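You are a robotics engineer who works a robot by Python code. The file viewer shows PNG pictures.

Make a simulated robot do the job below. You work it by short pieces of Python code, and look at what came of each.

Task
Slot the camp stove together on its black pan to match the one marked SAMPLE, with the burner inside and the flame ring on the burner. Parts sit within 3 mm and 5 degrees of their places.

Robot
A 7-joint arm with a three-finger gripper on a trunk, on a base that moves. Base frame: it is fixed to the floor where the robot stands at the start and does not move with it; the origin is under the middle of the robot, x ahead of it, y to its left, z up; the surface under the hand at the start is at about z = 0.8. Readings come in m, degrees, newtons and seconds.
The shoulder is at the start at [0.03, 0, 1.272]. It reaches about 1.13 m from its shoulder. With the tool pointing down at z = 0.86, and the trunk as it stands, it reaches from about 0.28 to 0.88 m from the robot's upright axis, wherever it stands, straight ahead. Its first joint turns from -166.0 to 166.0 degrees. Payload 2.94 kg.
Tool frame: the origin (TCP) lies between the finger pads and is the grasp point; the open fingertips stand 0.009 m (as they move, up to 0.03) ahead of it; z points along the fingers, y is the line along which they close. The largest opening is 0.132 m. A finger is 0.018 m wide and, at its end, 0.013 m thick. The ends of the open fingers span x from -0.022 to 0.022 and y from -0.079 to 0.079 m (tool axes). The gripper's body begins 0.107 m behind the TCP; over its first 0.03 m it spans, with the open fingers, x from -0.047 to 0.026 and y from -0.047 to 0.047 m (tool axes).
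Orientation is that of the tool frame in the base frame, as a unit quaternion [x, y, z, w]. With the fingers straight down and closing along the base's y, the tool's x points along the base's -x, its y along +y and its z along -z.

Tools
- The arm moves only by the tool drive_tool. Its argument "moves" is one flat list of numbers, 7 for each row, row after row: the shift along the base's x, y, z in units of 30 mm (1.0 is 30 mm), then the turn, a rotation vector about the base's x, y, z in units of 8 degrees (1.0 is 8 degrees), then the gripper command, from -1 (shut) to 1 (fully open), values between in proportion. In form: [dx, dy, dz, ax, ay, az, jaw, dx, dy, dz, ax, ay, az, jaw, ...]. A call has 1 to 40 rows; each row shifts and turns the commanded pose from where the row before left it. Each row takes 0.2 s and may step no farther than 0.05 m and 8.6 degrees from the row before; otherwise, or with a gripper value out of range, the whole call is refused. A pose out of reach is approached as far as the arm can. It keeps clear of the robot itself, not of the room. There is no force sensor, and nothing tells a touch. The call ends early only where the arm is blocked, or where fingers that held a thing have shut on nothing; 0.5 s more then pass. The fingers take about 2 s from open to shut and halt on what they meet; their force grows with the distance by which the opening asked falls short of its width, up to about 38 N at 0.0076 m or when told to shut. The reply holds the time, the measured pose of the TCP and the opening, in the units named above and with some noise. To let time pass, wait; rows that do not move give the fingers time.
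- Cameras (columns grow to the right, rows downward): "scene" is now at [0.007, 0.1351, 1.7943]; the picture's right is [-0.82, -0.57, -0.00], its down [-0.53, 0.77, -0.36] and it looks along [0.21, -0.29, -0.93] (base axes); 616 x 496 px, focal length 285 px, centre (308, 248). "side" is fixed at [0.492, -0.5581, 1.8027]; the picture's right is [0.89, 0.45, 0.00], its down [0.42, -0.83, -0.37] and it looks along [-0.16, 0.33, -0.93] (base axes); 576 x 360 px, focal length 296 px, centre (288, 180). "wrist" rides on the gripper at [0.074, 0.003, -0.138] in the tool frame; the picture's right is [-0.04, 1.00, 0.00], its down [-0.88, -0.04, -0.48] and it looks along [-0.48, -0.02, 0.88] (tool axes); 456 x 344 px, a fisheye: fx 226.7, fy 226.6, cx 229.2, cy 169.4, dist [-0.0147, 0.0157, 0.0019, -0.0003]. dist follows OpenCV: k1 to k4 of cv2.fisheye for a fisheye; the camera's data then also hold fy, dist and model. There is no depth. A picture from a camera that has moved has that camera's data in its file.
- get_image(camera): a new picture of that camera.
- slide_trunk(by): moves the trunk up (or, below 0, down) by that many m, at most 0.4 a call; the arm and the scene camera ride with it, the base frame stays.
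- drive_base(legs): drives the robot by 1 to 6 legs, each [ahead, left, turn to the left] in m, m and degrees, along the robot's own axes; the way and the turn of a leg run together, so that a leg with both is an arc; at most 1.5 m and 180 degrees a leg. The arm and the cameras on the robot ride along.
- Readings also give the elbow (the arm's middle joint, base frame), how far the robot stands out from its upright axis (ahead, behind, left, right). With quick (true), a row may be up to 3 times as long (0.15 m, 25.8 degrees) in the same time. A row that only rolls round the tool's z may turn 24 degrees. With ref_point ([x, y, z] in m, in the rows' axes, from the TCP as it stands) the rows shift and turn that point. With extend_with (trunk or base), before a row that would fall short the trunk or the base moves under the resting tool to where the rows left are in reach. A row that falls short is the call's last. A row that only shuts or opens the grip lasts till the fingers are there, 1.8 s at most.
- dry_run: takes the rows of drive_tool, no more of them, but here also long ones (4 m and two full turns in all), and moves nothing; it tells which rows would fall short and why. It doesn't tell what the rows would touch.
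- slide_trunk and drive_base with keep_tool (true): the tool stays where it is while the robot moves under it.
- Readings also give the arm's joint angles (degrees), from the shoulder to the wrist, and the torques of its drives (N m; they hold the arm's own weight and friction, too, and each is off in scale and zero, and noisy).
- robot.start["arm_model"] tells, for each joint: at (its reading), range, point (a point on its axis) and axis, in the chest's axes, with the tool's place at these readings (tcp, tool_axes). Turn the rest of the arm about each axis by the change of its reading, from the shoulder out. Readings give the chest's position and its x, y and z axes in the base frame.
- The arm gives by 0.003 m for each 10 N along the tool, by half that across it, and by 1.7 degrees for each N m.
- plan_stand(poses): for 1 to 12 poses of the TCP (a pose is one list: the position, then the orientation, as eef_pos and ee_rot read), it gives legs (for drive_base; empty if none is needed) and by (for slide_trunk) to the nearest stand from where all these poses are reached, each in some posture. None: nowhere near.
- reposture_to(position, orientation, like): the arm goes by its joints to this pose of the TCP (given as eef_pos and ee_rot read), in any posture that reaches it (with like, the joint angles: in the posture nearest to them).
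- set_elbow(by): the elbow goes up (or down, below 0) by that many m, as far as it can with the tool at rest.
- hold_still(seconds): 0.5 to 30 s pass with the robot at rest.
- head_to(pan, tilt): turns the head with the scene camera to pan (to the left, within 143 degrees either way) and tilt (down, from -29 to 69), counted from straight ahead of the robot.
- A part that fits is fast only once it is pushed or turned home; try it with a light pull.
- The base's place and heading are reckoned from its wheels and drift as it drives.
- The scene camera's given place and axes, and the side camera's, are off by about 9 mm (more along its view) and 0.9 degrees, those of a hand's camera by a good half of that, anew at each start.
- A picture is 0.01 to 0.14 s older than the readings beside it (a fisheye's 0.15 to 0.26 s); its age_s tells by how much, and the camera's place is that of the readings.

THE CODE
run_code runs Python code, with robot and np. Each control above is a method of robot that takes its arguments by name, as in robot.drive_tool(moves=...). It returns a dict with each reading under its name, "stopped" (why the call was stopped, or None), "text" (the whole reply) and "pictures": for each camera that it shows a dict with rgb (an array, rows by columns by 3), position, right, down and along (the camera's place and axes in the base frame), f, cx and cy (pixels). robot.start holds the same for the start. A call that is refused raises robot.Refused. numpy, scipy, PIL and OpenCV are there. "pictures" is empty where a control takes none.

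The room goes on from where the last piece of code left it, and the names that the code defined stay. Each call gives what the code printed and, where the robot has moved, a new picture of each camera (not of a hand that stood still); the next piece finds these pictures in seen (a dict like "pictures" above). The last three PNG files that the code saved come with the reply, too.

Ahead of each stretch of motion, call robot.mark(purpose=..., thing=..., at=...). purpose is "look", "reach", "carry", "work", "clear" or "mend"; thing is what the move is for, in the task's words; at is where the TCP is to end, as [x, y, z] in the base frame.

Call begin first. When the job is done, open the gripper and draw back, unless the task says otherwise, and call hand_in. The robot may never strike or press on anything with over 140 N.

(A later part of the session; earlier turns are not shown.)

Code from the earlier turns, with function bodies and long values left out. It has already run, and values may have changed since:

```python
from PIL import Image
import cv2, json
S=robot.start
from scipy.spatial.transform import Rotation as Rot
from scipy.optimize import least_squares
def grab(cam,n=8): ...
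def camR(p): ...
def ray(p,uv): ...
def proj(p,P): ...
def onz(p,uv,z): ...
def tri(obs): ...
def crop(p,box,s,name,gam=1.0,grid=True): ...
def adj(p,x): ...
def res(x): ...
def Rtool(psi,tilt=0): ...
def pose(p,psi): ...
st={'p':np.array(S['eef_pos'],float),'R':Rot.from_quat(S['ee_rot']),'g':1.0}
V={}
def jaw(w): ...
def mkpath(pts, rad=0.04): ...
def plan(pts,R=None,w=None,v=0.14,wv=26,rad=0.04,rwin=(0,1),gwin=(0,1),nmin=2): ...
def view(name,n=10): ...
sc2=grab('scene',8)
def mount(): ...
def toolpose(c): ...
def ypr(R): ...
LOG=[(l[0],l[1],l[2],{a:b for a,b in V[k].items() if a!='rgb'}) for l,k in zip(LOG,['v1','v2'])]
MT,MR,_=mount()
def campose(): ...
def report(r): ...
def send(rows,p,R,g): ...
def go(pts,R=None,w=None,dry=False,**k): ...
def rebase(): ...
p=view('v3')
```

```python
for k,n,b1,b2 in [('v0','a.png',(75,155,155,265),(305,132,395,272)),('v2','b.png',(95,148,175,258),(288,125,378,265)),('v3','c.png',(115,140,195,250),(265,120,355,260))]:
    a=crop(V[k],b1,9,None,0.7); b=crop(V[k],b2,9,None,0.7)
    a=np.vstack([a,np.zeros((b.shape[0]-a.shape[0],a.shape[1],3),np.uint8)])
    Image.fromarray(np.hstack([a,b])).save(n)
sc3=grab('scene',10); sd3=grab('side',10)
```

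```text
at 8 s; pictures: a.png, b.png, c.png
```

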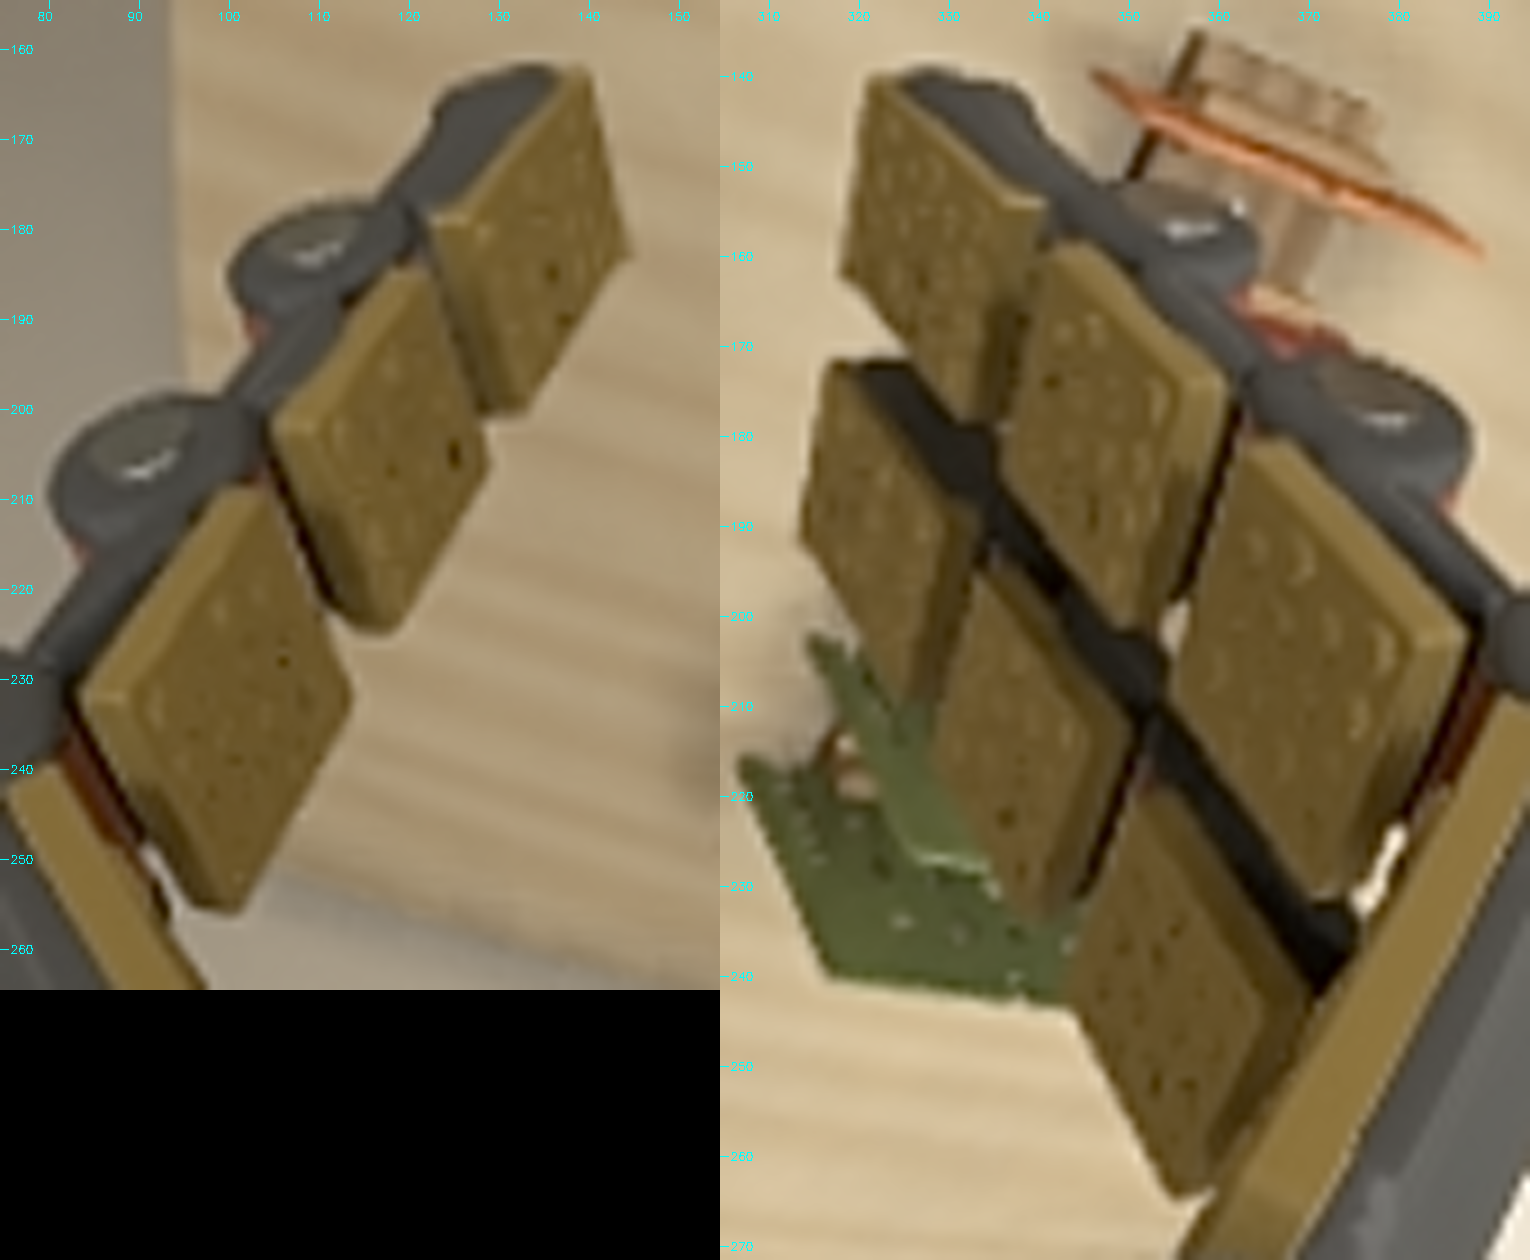

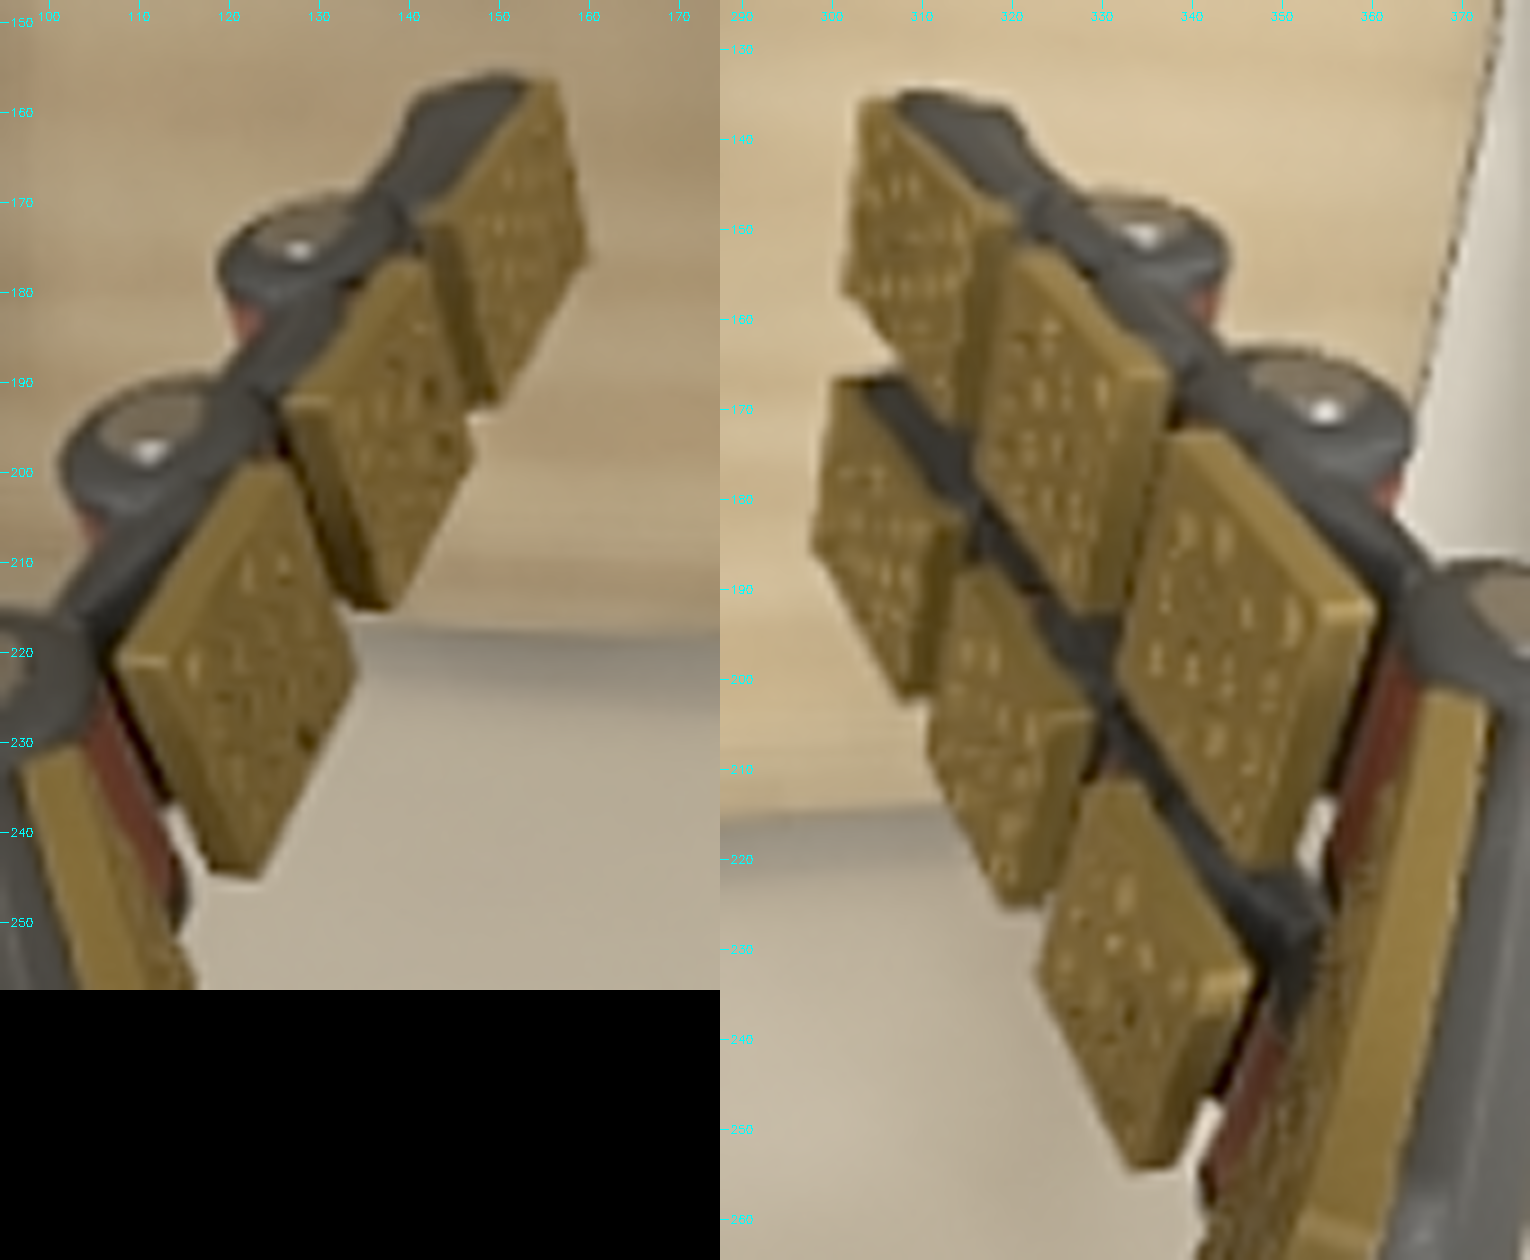

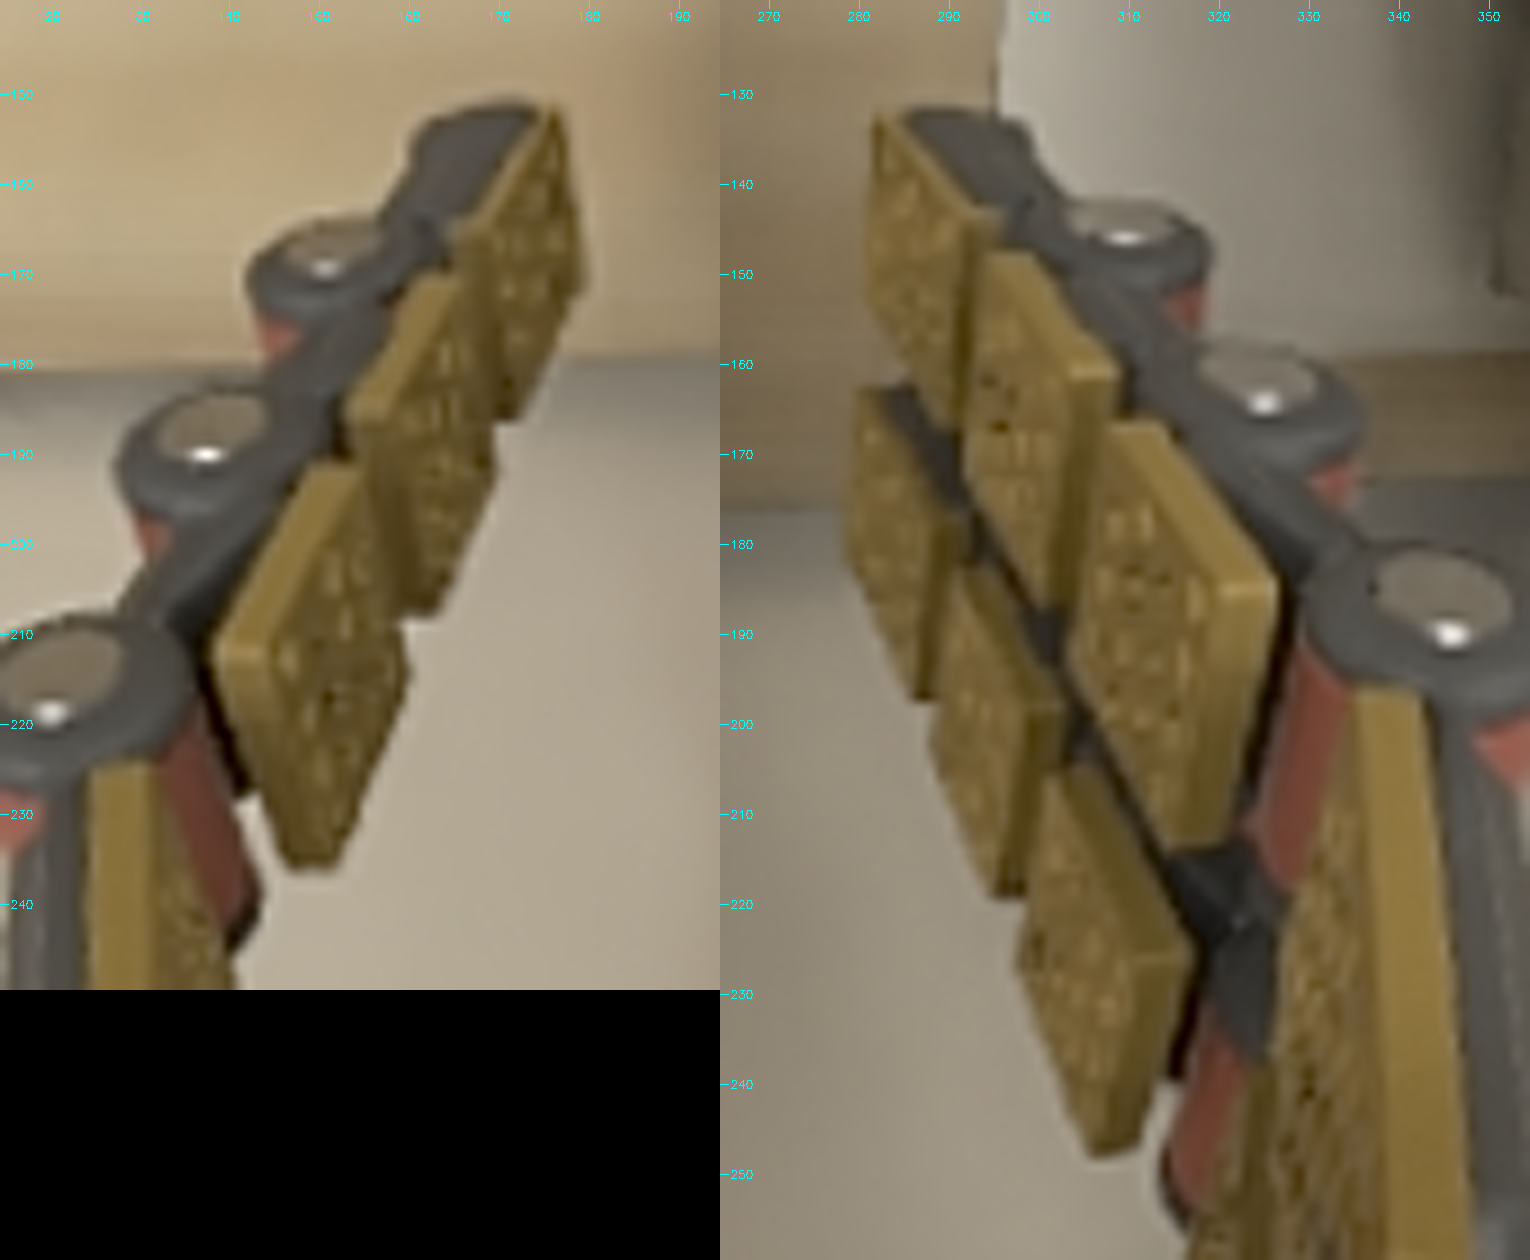

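```python
# finger obs: (side, finger centre sign, edge(+1 near/-1 far), level 0..5, uv)
FO={'v0':[(-1,0,1,0,(139.8,161.8)),(-1,0,-1,0,(144.8,183.2)),(-1,0,-1,1,(132.8,200.7)),(-1,0,-1,2,(129.2,205.8)),(-1,0,-1,3,(118.4,224.8)),(-1,0,-1,4,(113.8,232.1)),(-1,0,-1,5,(100.9,256.2)),(-1,0,1,5,(88.7,232.3)),
 (1,1,1,0,(320.9,139.7)),(1,1,-1,0,(317.6,162.1)),(1,-1,1,0,(316.5,171.5)),(1,-1,-1,0,(313.2,191.5)),(1,-1,-1,5,(355.1,264.6)),(1,1,1,5,(382.3,202.6))],
'v2':[(-1,0,1,0,(156.1,156.2)),(-1,0,-1,0,(160.2,176.6)),(-1,0,-1,1,(149.9,192.8)),(-1,0,-1,2,(147.5,198.1)),(-1,0,-1,3,(138.1,215.4)),(-1,0,-1,4,(134.5,222.5)),(-1,0,-1,5,(123.4,245.4)),(-1,0,1,5,(112.8,221.1)),
 (1,1,1,0,(303.1,135.6)),(1,1,-1,0,(300.8,157.1)),(1,-1,1,0,(300.2,166.5)),(1,-1,-1,0,(297.5,185.4)),(1,-1,-1,1,(307.7,202.5)),(1,-1,-1,2,(310.2,208.1)),(1,-1,-1,3,(319.1,225.6)),(1,-1,-1,4,(322.4,232.3)),(1,-1,-1,5,(333.1,254.7)),(1,1,1,5,(354.4,192.5))],
'v3':[(-1,0,1,0,(177.1,150.9)),(-1,0,-1,0,(179.7,171.5)),(-1,0,-1,1,(172.3,186.3)),(-1,0,-1,2,(169.9,191.5)),(-1,0,-1,3,(163.2,207.9)),(-1,0,-1,4,(160.2,214.8)),(-1,0,-1,5,(151.8,236.2)),(-1,0,1,5,(143.9,212.3)),
 (1,1,1,0,(281.5,131.9)),(1,1,-1,0,(280.4,151.9)),(1,-1,1,0,(279.8,162.4)),(1,-1,-1,0,(278.1,181.2)),(1,-1,-1,1,(285.8,197.3)),(1,-1,-1,2,(287.6,202.3)),(1,-1,-1,3,(294.7,219.3)),(1,-1,-1,4,(297.3,226.4)),(1,-1,-1,5,(305.8,248.3)),(1,1,1,5,(320.3,184.8))]}
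def blob(p,uv,r=3,sign=-1):
    g=p['rgb'].mean(2); uv=np.array(uv,float)
    for it in range(4):
        x0,y0=np.round(uv).astype(int); ys,xs=np.mgrid[y0-r-1:y0+r+2,x0-r-1:x0+r+2]; a=sign*g[ys,xs]; m=np.hypot(xs-uv[0],ys-uv[1])<=r
        w=np.clip(a-(0.65*np.median(a[m])+0.35*a[m].max()),0,None)*m; uv=np.array([(w*xs).sum(),(w*ys).sum()])/w.sum()
    return tuple(np.round(uv,2))
OB={}
def add(n,k,uv): OB.setdefault(n,{})[k]=tuple(uv)
for n,k,uv,r,s in [('y1','v0',(241.7,191.8),3,-1),('y1','v1',(158.2,112),3,-1),('y1','v2',(55,59.3),3,-1),('y2','v1',(402,167.5),3,-1),('y2','v2',(350.6,77.5),3,-1),('sc1','v1',(313.2,27.8),4,1),('sc2','v2',(180.8,35.8),4,1)]:
    add(n,k,blob(V[k],uv,r,s))
for n,k,uv in [('h1','v0',(281,234)),('h1','v1',(238,169.5)),('h1','v2',(128,101)),('h1','v3',(10,51.5)),('h2','v0',(276.3,250.5)),('h2','v1',(242.7,198.5)),('h2','v2',(141,136)),('h2','v3',(20,86)),('h3','v0',(226.8,209)),('h3','v1',(152,143)),('h3','v2',(56,90.5))]:
    g=V[k]['rgb'][...,0]; x0,y0=np.round(uv).astype(int); ys,xs=np.mgrid[y0-8:y0+9,max(x0-8,0):x0+9]; m=(np.hypot(xs-uv[0],ys-uv[1])<6.5)&(g[ys,xs]<90); add(n,k,(xs[m].mean(),ys[m].mean()))
add('redb','v0',(178.6,291.5)); add('redb','v2',(19.3,208.8)); add('redb','v1',(110.3,261))
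add('or2','v0',(212.6,291.8)); add('or2','v2',(37,198.5)); 
add('sp1','v0',(228.5,248)); add('sp1','v2',(70.5,142.3)); add('sp1','v1',(168,198))
add('sp2','v0',(181.2,224)); add('sp2','v2',(23.6,127)); add('sp2','v1',(104,173))
add('panD','v1',(401,126.7)); add('panD','v2',(329.8,23.5)); add('panC','v1',(437.5,132.7)); add('panC','v2',(395.3,33))
add('g1a','v1',(278,124.4)); add('g1a','v2',(116.2,22.2)); add('g1b','v1',(358.3,133.8)); add('g1b','v2',(218.7,7.2)); add('g2a','v1',(272.8,154.3)); add('g2a','v2',(118.5,54.3))
print(OB)
def cam_fix(p,x):
    # x: mount correction in the camera's own axes
    q=dict(p); R0=camR(p); q['position']=p['position']+R0@x[:3]; Rm=R0@Rot.from_rotvec(x[3:6]).as_matrix(); q['right'],q['down'],q['along']=Rm.T; return q
def toolcam(x):
    q={a:b for a,b in V['v0'].items() if a in('f','fy','cx','cy','dist','model')}; q['position']=MT; q['right'],q['down'],q['along']=MR.as_matrix().T; return cam_fix(q,x)
def fres(x,f,keys):
    c=toolcam(x); lev=np.r_[0,f[:5]]; hw,hw2,cc,sl,y0=f[5:10]; tz=dict(zip(keys,f[10:])); r=[]
    for k in keys:
        P=[(fc*cc+e*(hw if l<2 else hw2),s*(V[k]['w']/2+y0+sl*lev[l]),tz[k]-lev[l]) for s,fc,e,l,uv in FO[k]]
        r.append(((proj(c,P)-np.array([o[4] for o in FO[k]]))/0.5).ravel())
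    r.append([(tz['v0']-0.0085)/0.001,(cc-0.013)/0.0005,y0/0.0004,sl/0.01]); return np.concatenate(r)
def ba(usef=True,sp=0.0007,sr=0.001):
    keys=list(FO); vs=sorted({k for o in OB.values() for k in o}); names=[n for n in OB if len(OB[n])>1]
    X0=np.array([tri([(V[k],uv) for k,uv in OB[n].items()])[0] for n in names]); nf=10+len(keys)
    z0=np.r_[np.zeros(6),[.018,.022,.04,.045,.063,.009,.009,.013,0,0],[0.015]*len(keys),np.zeros(6*len(vs)),X0.ravel()]
    def un(z):
        d=z[6+nf:6+nf+6*len(vs)].reshape(-1,6); return z[:6],z[6:6+nf],d,z[6+nf+6*len(vs):].reshape(-1,3)
    def rs(z):
        x,f,d,X=un(z); r=[x/np.array([.003]*3+[.006]*3),(d/np.array([sp]*3+[sr]*3)).ravel(),fres(x,f,keys)*(1 if usef else 1e-3)]
        for i,k in enumerate(vs):
            idx=[j for j,n in enumerate(names) if k in OB[n]]
            if idx: r.append(((proj(adj(cam_fix(V[k],x),d[i]),X[idx])-np.array([OB[names[j]][k] for j in idx]))/0.4).ravel())
        return np.concatenate(r)
    o=least_squares(rs,z0,x_scale=0.001,loss='soft_l1',f_scale=2); x,f,d,X=un(o.x)
    C=np.linalg.pinv(o.jac.T@o.jac); print('cost',o.cost,len(o.fun),'x',x,'sd',np.sqrt(np.diag(C))[:6]); print('f',f); print('d',np.round(d*1000,1))
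    return x,f,dict(zip(vs,d)),dict(zip(names,X))
xa,_,_,Xa=ba(False); HX,FF,DD,XX=ba(True); print(toolcam(HX)['position'])
for n in XX: print(n,Xa[n],XX[n])
crop(V['v3'],(200,100,270,170),12,'a.png',0.8)
```

```text
{'y1': {'v0': (np.float64(241.66), np.float64(192.12)), 'v1': (np.float64(158.3), np.float64(111.96)), 'v2': (np.float64(54.84), np.float64(59.38))}, 'y2': {'v1': (np.float64(402.35), np.float64(167.69)), 'v2': (np.float64(350.68), np.float64(77.57))}, 'sc1': {'v1': (np.float64(313.2), np.float64(28.15))}, 'sc2': {'v2': (np.float64(181.05), np.float64(35.96))}, 'h1': {'v0': (np.float64(280.7894736842105), np.float64(233.8684210526316)), 'v1': (np.float64(238.15116279069767), np.float64(169.6046511627907)), 'v2': (np.float64(128.20754716981133), np.float64(101.29245283018868)), 'v3': (np.float64(9.821782178217822), np.float64(51.57425742574257))}, 'h2': {'v0': (np.float64(276.4117647058824), np.float64(250.8235294117647)), 'v1': (np.float64(242.41666666666666), np.float64(198.61111111111111)), 'v2': (np.float64(141.12745098039215), np.float64(136.2549019607843)), 'v3': (np.float64(20.336633663366335), np.float64(85.94059405940594))}, 'h3': {'v0': (np.float64(226.81132075471697), np.float64(208.8679245283019)), 'v1': (np.float64(152.4375), np.float64(143.04464285714286)), 'v2': (np.float64(56.3780487804878), np.float64(91.2560975609756))}, 'redb': {'v0': (178.6, 291.5), 'v2': (19.3, 208.8), 'v1': (110.3, 261)}, 'or2': {'v0': (212.6, 291.8), 'v2': (37, 198.5)}, 'sp1': {'v0': (228.5, 248), 'v2': (70.5, 142.3), 'v1': (168, 198)}, 'sp2': {'v0': (181.2, 224), 'v2': (23.6, 127), 'v1': (104, 173)}, 'panD': {'v1': (401, 126.7), 'v2': (329.8, 23.5)}, 'panC': {'v1': (437.5, 132.7), 'v2': (395.3, 33)}, 'g1a': {'v1': (278, 124.4), 'v2': (116.2, 22.2)}, 'g1b': {'v1': (358.3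, 133.8), 'v2': (218.7, 7.2)}, 'g2a': {'v1': (272.8, 154.3), 'v2': (118.5, 54.3)}}
cost 19.53147904561597 208 x [ 0.0005  0.0007  0.0006  0.002   0.0046 -0.0054] sd [0.0029 0.003  0.003  0.0045 0.0043 0.0036]
f [ 0.0225  0.0285  0.0467  0.0532  0.0719  0.0085  0.0086  0.012   0.0253 -0.0021 -0.0024  0.0059  0.0131]
d [[-0.4 -0.1 -0.1 -0.1  0.4  0. ]
 [ 1.8  0.9 -0.2  0.4 -0.9  0.3]
 [-2.6 -1.1  0.8 -0.7  0.9 -0.4]
 [ 0.5  0.2 -0.5  0.4 -0.4  0.2]]
cost 41.35356751911375 208 x [-0.0021 -0.0038  0.0013  0.0079  0.0094 -0.0044] sd [0.0003 0.0006 0.0011 0.0028 0.0018 0.0009]
f [0.0243 0.0311 0.0502 0.057  0.0762 0.0088 0.0086 0.013  0.0314 0.0003 0.0082 0.0177 0.0258]
d [[-0.3 -0.   0.1 -0.   0.2  0. ]
 [ 1.8  0.7 -0.2  0.3 -0.8  0.3]
 [-2.5 -1.3  0.8 -0.8  0.9 -0.4]
 [ 0.4  0.4 -0.7  0.6 -0.4  0.1]]
[ 0.0765  0.0018 -0.1352]
y1 [ 0.3188 -0.4776  0.8138] [ 0.3134 -0.4777  0.8093]
y2 [ 0.5221 -0.0546  0.8139] [ 0.5166 -0.0534  0.8109]
h1 [ 0.448  -0.3842  0.8072] [ 0.4427 -0.384   0.8026]
h2 [ 0.5072 -0.3896  0.8084] [ 0.502  -0.3893  0.8035]
h3 [ 0.3661 -0.509   0.8061] [ 0.3608 -0.5091  0.8011]
redb [ 0.5015 -0.6189  0.929 ] [ 0.497  -0.6195  0.9232]
or2 [ 0.4995 -0.5446  0.9289] [ 0.495  -0.5452  0.9235]
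sp1 [ 0.4597 -0.5093  0.8322] [ 0.4547 -0.5094  0.8268]
sp2 [ 0.3839 -0.6064  0.8335] [ 0.3789 -0.6067  0.828 ]
panD [ 0.4364 -0.0608  0.8022] [ 0.4306 -0.0598  0.7996]
panC [0.4672 0.0579 0.8039] [0.4614 0.0594 0.8018]
g1a [ 0.3576 -0.318   0.8877] [ 0.3523 -0.3181  0.8842]
g1b [ 0.3922 -0.2106  0.8862] [ 0.3869 -0.2105  0.8832]
g2a [ 0.3939 -0.3302  0.8877] [ 0.3887 -0.3303  0.884 ]
at 8 s; pictures: a.png
```

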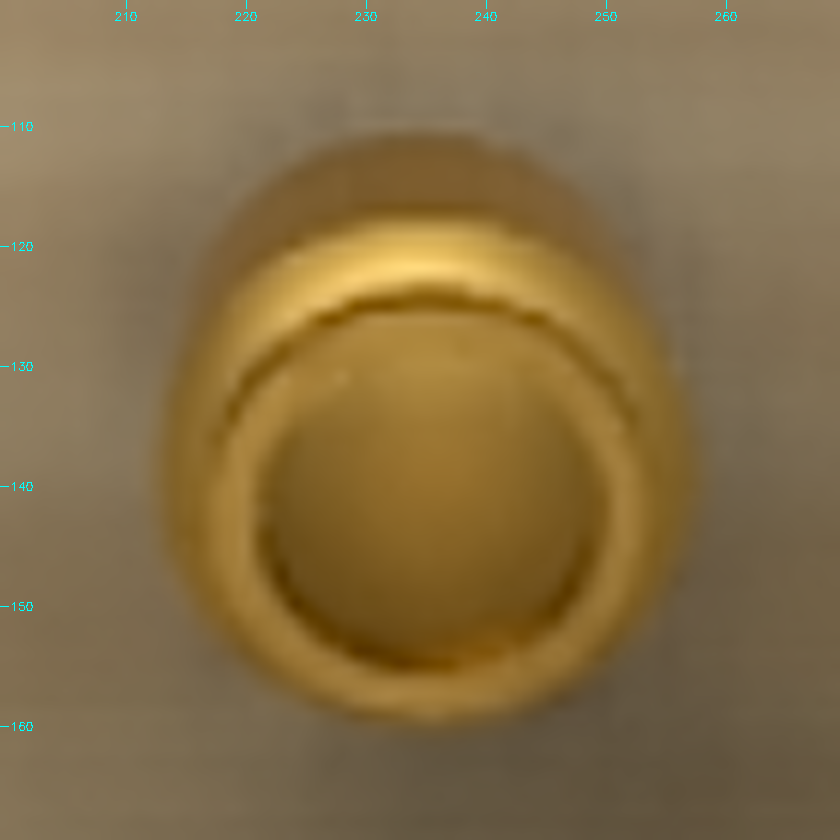

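```python
def hold(t=0.5):
    r=robot.hold_still(seconds=t); st['last']=r; LOG.append((st['p'].copy(),st['R'],{a:b for a,b in r.items() if a!='pictures'},campose())); report(r); return r
hold(); p=view('v3b')
g0=V['v3']['rgb'].mean(2)[0:130,200:440].astype(np.float32); g1=p['rgb'].mean(2)[0:130,200:440].astype(np.float32)
print(cv2.phaseCorrelate(g0,g1), p['position'],V['v3']['position'])
LOOSE={'v2':8}
def ba(usef=True,sp=0.0005,sr=0.001):
    keys=list(FO); vs=sorted({k for o in OB.values() for k in o}); names=[n for n in OB if len(OB[n])>1]
    X0=np.array([tri([(V[k],uv) for k,uv in OB[n].items()])[0] for n in names]); nf=10+len(keys)
    z0=np.r_[np.zeros(6),[.024,.031,.05,.057,.076,.009,.009,.013,0,0],[0.015]*len(keys),np.zeros(6*len(vs)),X0.ravel()]
    lo=np.array([LOOSE.get(k,1) for k in vs])[:,None]
    def un(z):
        d=z[6+nf:6+nf+6*len(vs)].reshape(-1,6); return z[:6],z[6:6+nf],d,z[6+nf+6*len(vs):].reshape(-1,3)
    def rs(z):
        x,f,d,X=un(z); r=[x/np.array([.003]*3+[.006]*3),(d/lo/np.array([sp]*3+[sr]*3)).ravel(),fres(x,f,keys)*(1 if usef else 1e-3)]
        for i,k in enumerate(vs):
            idx=[j for j,n in enumerate(names) if k in OB[n]]
            if idx: r.append(((proj(adj(cam_fix(V[k],x),d[i]),X[idx])-np.array([OB[names[j]][k] for j in idx]))/0.4).ravel())
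        return np.concatenate(r)
    o=least_squares(rs,z0,x_scale=0.001,loss='soft_l1',f_scale=2); x,f,d,X=un(o.x)
    C=np.linalg.pinv(o.jac.T@o.jac); print('cost',o.cost,len(o.fun),'x',x,'sd',np.sqrt(np.diag(C))[:6]); print('f',f); print('d',vs,np.round(d*1000,1))
    return x,f,dict(zip(vs,d)),dict(zip(names,X))
HX,FF,DD,XX=ba(True); print(toolcam(HX)['position'])
for n in XX: print(n,XX[n])
c=cam_fix(V['v3b'],HX)
for z in (0.835,0.84,0.845,0.85):
    P=onz(c,[(235.2,142.4),(217.3,142),(253.0,142),(212.3,139),(257.6,139)],z); print(z,P[0],np.linalg.norm(P[1]-P[2]),np.linalg.norm(P[3]-P[4]))
for z in (0.795,0.80): print(onz(c,[(234.5,110.3)],z))
```

```text
t 8.2 stop None eef [0.6836, -0.1281, 0.9216] tool [ 0.6836 -0.1289  0.9229] [-18.13  -0.23   0.11] err mm [-1.4 -0.9 -2.1] rot err [ 0.04 -0.25 -0.13] w 0.0809 chest [0.0077, -0.0, 1.2704]
   q [11.2, 41.2, 24.8, 75.5, 0.1, 37.9, 6.8] tau [0.72, -33.69, -22.31, -8.45, 0.03, -0.08, -0.14]
((0.5999309054154907, 0.09141187443481158), 1.0043110039793415) [ 0.6142 -0.1025  1.0608] [ 0.6153 -0.1016  1.0609]
cost 30.58496346268052 208 x [-0.0019 -0.0036  0.0012  0.0092  0.0081 -0.004 ] sd [0.0003 0.0006 0.0011 0.0027 0.0018 0.0008]
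f [0.0244 0.0312 0.0503 0.0571 0.0763 0.0088 0.0085 0.013  0.0307 0.0004 0.0082 0.0178 0.0258]
d ['v0', 'v1', 'v2', 'v3'] [[-0.2 -0.  -0.  -0.1  0.4 -0. ]
 [ 0.5 -0.   0.  -0.1 -0.6  0.1]
 [-3.6 -3.2  1.2 -0.1  3.8 -1.6]
 [-0.2  0.1 -0.   0.1  0.1 -0.3]]
[ 0.0763  0.002  -0.1354]
y1 [ 0.3112 -0.478   0.8118]
y2 [ 0.5147 -0.0552  0.8114]
h1 [ 0.4405 -0.3851  0.8035]
h2 [ 0.4998 -0.3906  0.8041]
h3 [ 0.3583 -0.5092  0.8035]
redb [ 0.4941 -0.6193  0.9245]
or2 [ 0.4922 -0.5454  0.9248]
sp1 [ 0.4518 -0.5098  0.8287]
sp2 [ 0.3762 -0.6063  0.8304]
panD [ 0.4287 -0.0615  0.8005]
panC [0.4597 0.0578 0.8022]
g1a [ 0.3503 -0.3193  0.8859]
g1b [ 0.385  -0.212   0.8843]
g2a [ 0.3866 -0.3315  0.8855]
0.835 [ 0.6954 -0.126   0.835 ] 0.037706652993646894 0.04763688523945559
0.84 [ 0.6936 -0.1255  0.84  ] 0.036861296527680214 0.04656889999657359
0.845 [ 0.6917 -0.125   0.845 ] 0.03601594006171353 0.04550091475369161
0.85 [ 0.6898 -0.1245  0.85  ] 0.035170583595746825 0.04443292951080965
[[ 0.6717 -0.117   0.795 ]]
[[ 0.6705 -0.1168  0.8   ]]
at 8 s; pictures: scene, wrist, side
```

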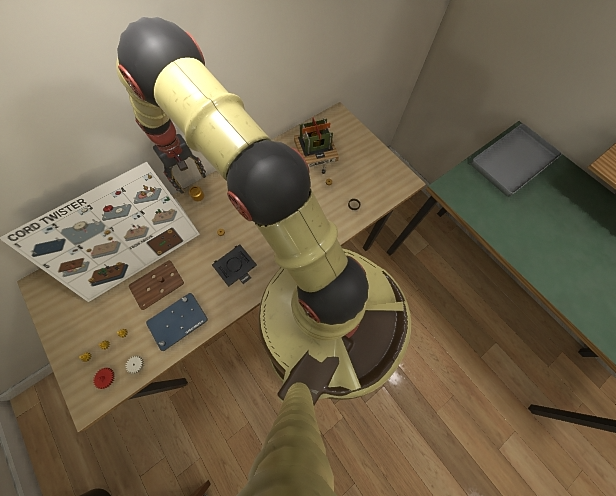

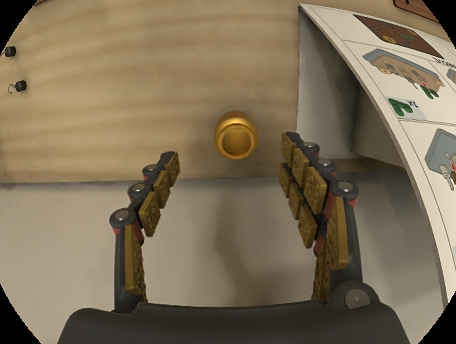

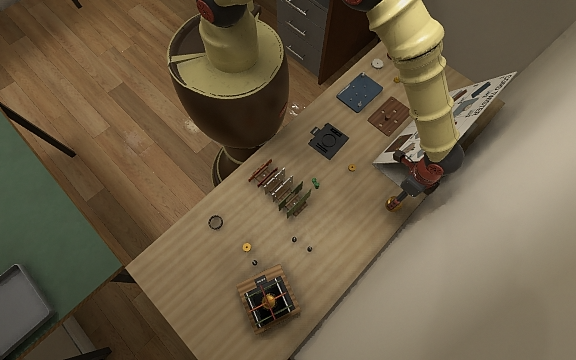

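```python
def go(pts,R=None,w=None,dry=False,pad=1,**k):
    rows,p,R,g=plan(pts,R,w,**k)
    if pad: rows=np.vstack([rows]+[[0,0,0,0,0,0,g]]*pad)
    if dry:
        print(len(rows),robot.dry_run(moves=[float(x) for x in rows.ravel()])['text']); return
    return send(rows,p,R,g)
def grip(w,n=1):
    g=jaw(w); return send([[0,0,0,0,0,0,g]]*n,st['p'],st['R'],g)
rebase(); print(st['p'])
robot.mark(purpose='reach',thing='burner',at=[0.6925,-0.1248,0.843])
go([(0.6925,-0.1248,0.895),(0.6925,-0.1248,0.843)],Rtool(-18),w=0.066,v=0.06,rad=0.02)
p=view('v4'); crop(p,(130,90,330,280),5,'a.png',0.8)
```

```text
[ 0.6836 -0.1289  0.9229]
t 10.1 stop None eef [0.6934, -0.1257, 0.8428] tool [ 0.6944 -0.1257  0.8429] [-18.18  -0.3    0.12] err mm [ 1.9 -0.9 -0.1] rot err [ 0.02 -0.32 -0.18] w 0.0657 chest [0.0078, -0.0, 1.2705]
   q [10.8, 49.9, 25.6, 69.8, 0.1, 34.1, 7.3] tau [0.27, -34.39, -21.95, -8.18, 0.1, -0.01, -0.05]
at 10 s; pictures: scene, wrist, side, a.png
```

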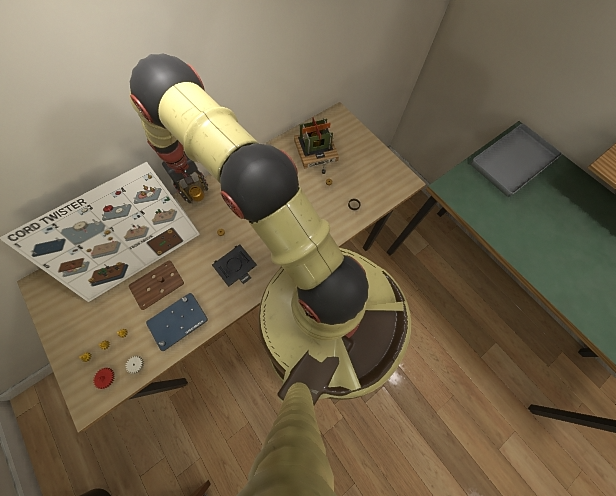

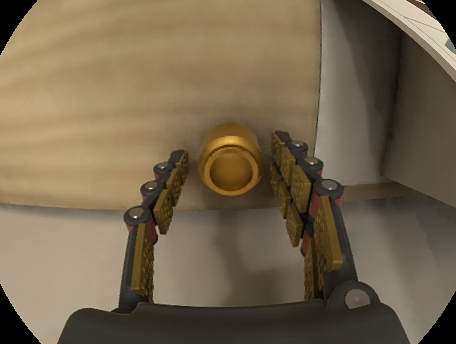

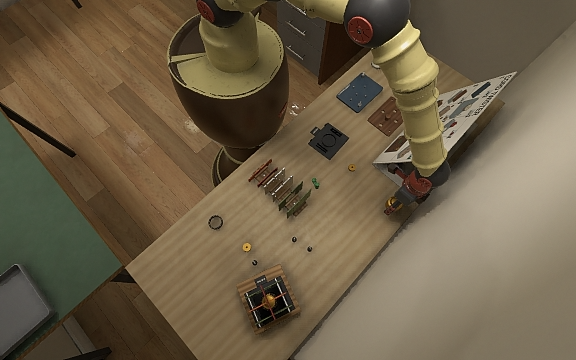

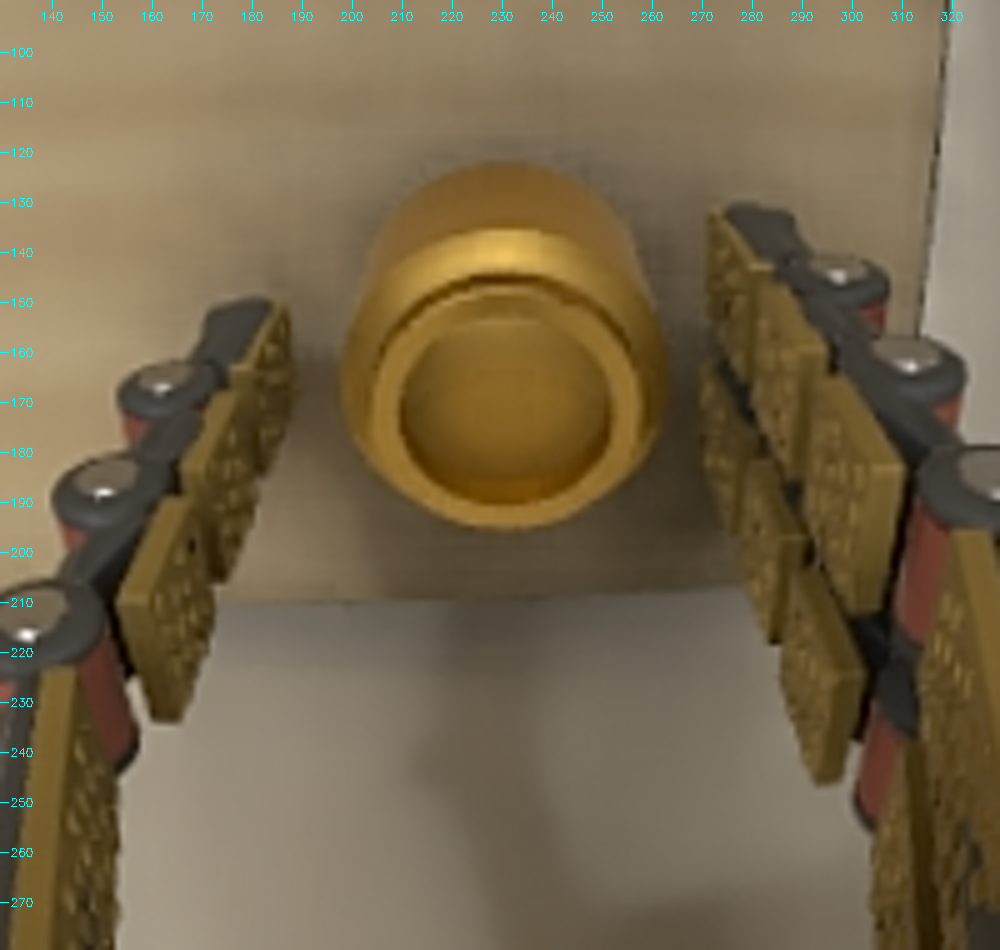

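```python
from scipy.ndimage import map_coordinates, gaussian_filter
def circ(c,r,n=40,a0=0,a1=360):
    a=np.radians(np.linspace(a0,a1,n,endpoint=False)); return np.stack([c[0]+r*np.cos(a),c[1]+r*np.sin(a),np.full(n,c[2])],1),np.stack([-np.sin(a),np.cos(a),0*a],1)
def seg(a,b,n=10,m=0.08):
    a=np.array(a,float);b=np.array(b,float);t=np.linspace(m,1-m,n)[:,None]; return a+(b-a)*t,np.tile((b-a)/np.linalg.norm(b-a),(n,1))
def cat(l): return np.vstack([a for a,b in l]),np.vstack([b for a,b in l])
def edges(c,P,T,rng=2.0,thr=3,img=None):
    uv=proj(c,P); t=proj(c,P+1e-4*T)-uv; t/=np.linalg.norm(t,axis=1,keepdims=True); n=np.stack([-t[:,1],t[:,0]],1)
    im=c['rgb'] if img is None else img
    s=np.arange(-rng-1,rng+1.01,0.1); prof=0
    for o in (-1,0,1):
        q=uv[:,None]+s[None,:,None]*n[:,None]+o*0.7*t[:,None]
        prof=prof+np.stack([map_coordinates(im[...,k],[q[...,1],q[...,0]],order=3,mode='nearest') for k in range(im.shape[2])],-1)/3
    g=np.linalg.norm(prof[:,10:]-prof[:,:-10],axis=2)[:,5:-5]; ss=s[10:-10]
    gw=g*np.exp(-0.5*(ss/(1.5*rng))**2); i=gw.argmax(1)
    for it in range(6):
        ii=np.clip(i,1,len(ss)-2); ar=np.arange(len(i)); i=np.where(g[ar,ii+1]>g[ar,i],ii+1,np.where(g[ar,ii-1]>g[ar,i],ii-1,i))
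    gm=g[np.arange(len(i)),i]; H,W=im.shape[:2]
    ok=(i>0)&(i<len(ss)-1)&(gm>thr)&(uv[:,0]>2)&(uv[:,0]<W-3)&(uv[:,1]>2)&(uv[:,1]<H-3)
    if 'mask' in c: ok&=~c['mask'][np.clip(np.round(uv[:,1]).astype(int),0,H-1),np.clip(np.round(uv[:,0]).astype(int),0,W-1)]
    return uv+ss[i][:,None]*n,n,ok
def efit(model,x0,cams,sig,rngs=(3,2,1.2,1.0),thr=4,show=True):
    x0=np.array(x0,float); x=x0.copy(); sig=np.array(sig,float)
    for rg in rngs:
        E=[edges(c,*model(x,i),rg,thr) for i,c in enumerate(cams)]
        def rs(x): return np.concatenate([(((proj(c,model(x,i)[0])-e[0])*e[1]).sum(1)/0.3)[e[2]] for i,(c,e) in enumerate(zip(cams,E))]+[(x-x0)/sig])
        o=least_squares(rs,x,x_scale=sig,loss='cauchy',f_scale=1.5); x=o.x
    if show: print('fit',np.round(x,4),'\n  sd',np.sqrt(np.diag(np.linalg.pinv(o.jac.T@o.jac))),'n',[int(e[2].sum()) for e in E],'med px',round(np.median(abs(o.fun))*0.3,2))
    return x
def overlay(c,P,name=None,s=None,gam=0.7,m=12,box=None,size=900):
    uv=proj(c,P); H,W=c['rgb'].shape[:2]
    if box is None: box=(max(0,int(uv[:,0].min())-m),max(0,int(uv[:,1].min())-m),min(W,int(uv[:,0].max())+m),min(H,int(uv[:,1].max())+m))
    s=s or max(2,int(size/max(box[2]-box[0],box[3]-box[1]))); a=crop(c,box,s,None,gam)
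    for u,v in uv: cv2.circle(a,(int((u-box[0]+.5)*s),int((v-box[1]+.5)*s)),1,(255,0,255),-1)
    if name: Image.fromarray(a).save(name)
    return a
def sheet(ims,name):
    h=max(a.shape[0] for a in ims); Image.fromarray(np.hstack([np.vstack([a,np.zeros((h-a.shape[0],a.shape[1],3),np.uint8)]) for a in ims])).save(name)
def C(k): return cam_fix(V[k],HX)
def burner(x,i):
    return cat([circ(x[:3],x[3]),circ(x[:3],x[4],20,-130,90),circ((x[0],x[1],x[6]),x[5],14,110,215),circ((x[0],x[1],x[7]),x[5],6,45,85),circ((x[0],x[1],x[7]),x[5],6,-120,-80)])
xb=efit(burner,[.6925,-.1248,.842,.018,.0145,.0235,.799,.833],[C('v3b'),C('v4')],[.005]*8)
sheet([overlay(C(k),burner(xb,0)[0],size=600) for k in('v3b','v4')],'a.png')
```

```text
fit [ 0.6924 -0.1241  0.8436  0.0185  0.0147  0.0236  0.8021  0.835 ] 
  sd [0.0002 0.0001 0.0005 0.0001 0.0001 0.0002 0.0009 0.0008] n [86, 80] med px 0.2
at 10 s; pictures: a.png
```

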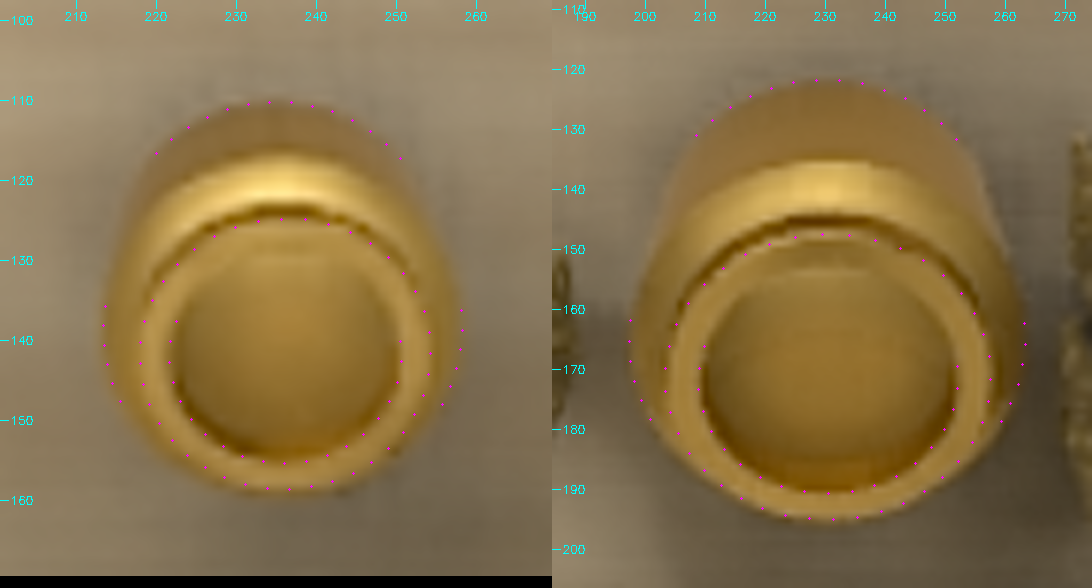

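```python
rebase(); print(st['p'])
go([(0.6927,-0.1245,0.843)],Rtool(-18),w=0.054,pad=0)
grip(0.040,2)
p=view('v5')
def TC(k):
    c=toolcam(HX); c['rgb']=V[k]['rgb']; return c
def burnerT(x,i): return cat([circ(x[:3],0.0185),circ(x[:3],0.0147,20,60,300)])
xbt=efit(burnerT,[0,0,0],[TC('v5')],[.005]*3); overlay(TC('v5'),burnerT(xbt,0)[0],'a.png',m=50)
```

```text
[ 0.6944 -0.1257  0.8429]
t 11.1 stop None eef [0.6917, -0.122, 0.8423] tool [ 0.6928 -0.1227  0.8446] [-17.98   0.12   0.02] err mm [0.1 1.8 1.6] rot err [0.05 0.11 0.02] w 0.0537 chest [0.008, -0.0, 1.2704]
   q [10.6, 49.8, 25.6, 69.9, 0.0, 34.5, 7.3] tau [0.86, -35.59, -21.58, -7.48, 0.04, 0.0, -0.19]
t 12.3 stop None eef [0.6914, -0.1223, 0.8427] tool [ 0.6926 -0.1231  0.845 ] [-17.96   0.15   0.04] err mm [-0.1  1.4  2. ] rot err [0.09 0.13 0.04] w 0.0472 chest [0.0077, -0.0, 1.2705]
   q [10.6, 49.8, 25.6, 69.9, 0.1, 34.6, 7.2] tau [0.87, -33.85, -20.52, -7.08, 0.02, 0.12, -0.18]
fit [-0.0006  0.     -0.0007] 
  sd [0.0003 0.0001 0.0004] n [60] med px 0.28
at 12 s; pictures: scene, wrist, side, a.png
```

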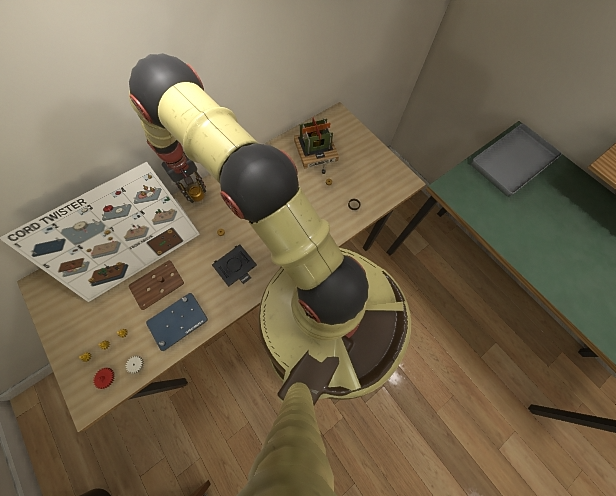

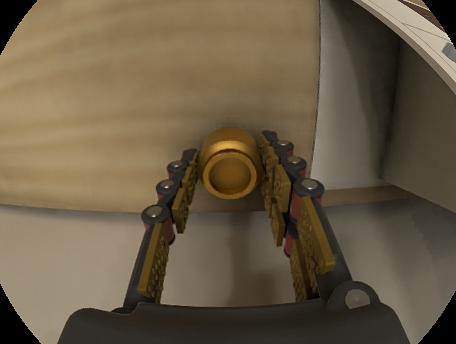

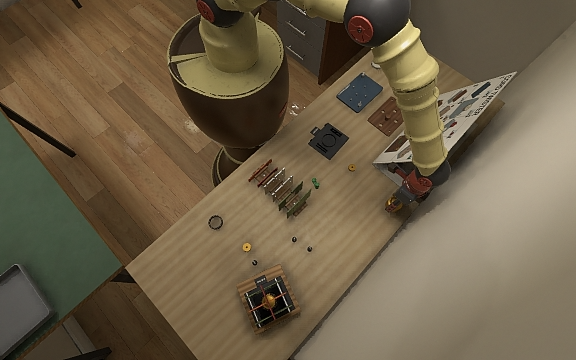

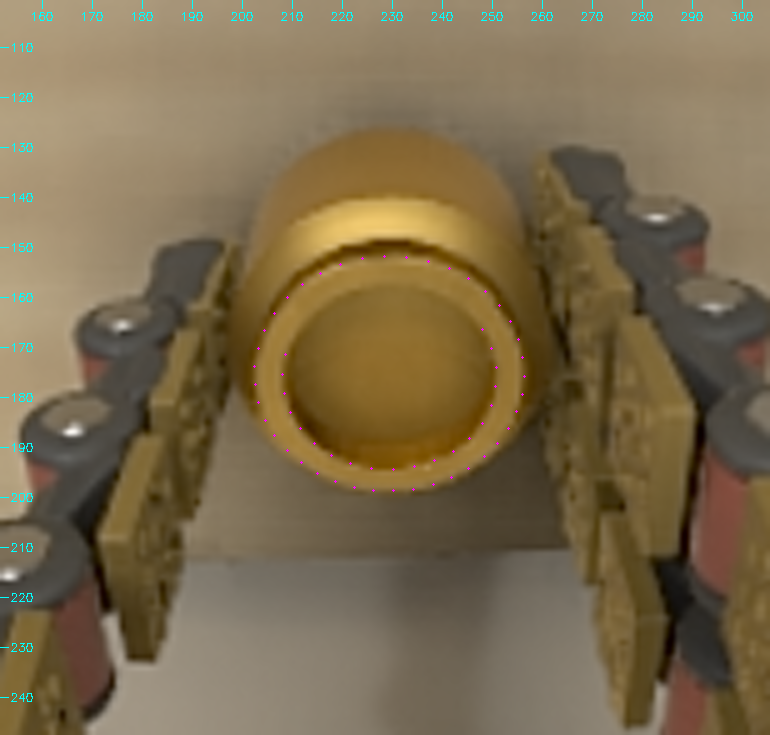

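```python
robot.mark(purpose='carry',thing='burner',at=[0.393,0.013,0.846])
go([(0.690,-0.125,0.915),(0.56,-0.095,0.925),(0.455,-0.035,0.915)],Rtool(45),rwin=(0.2,1),v=0.13,pad=2)
p=view('v6'); crop(p,(0,0,456,344),3,'a.png',0.7)
```

```text
t 14.0 stop stopped in row 6: the held thing left the tool; the commanded pose is now the measured one eef [0.625, -0.1091, 0.9192] tool [ 0.6252 -0.1095  0.9197] [-2.04  0.15 -0.17] err mm [170.2 -74.5   4.7] rot err [ -0.22   0.08 -47.04] w 0.0384 chest [0.0075, 0.0001, 1.2704]
   q [10.3, 34.1, 29.4, 84.4, -0.5, 31.9, -7.9] tau [0.47, -31.61, -20.99, -7.17, -0.05, 0.16, -0.1]
at 14 s; pictures: scene, wrist, side, a.png
```

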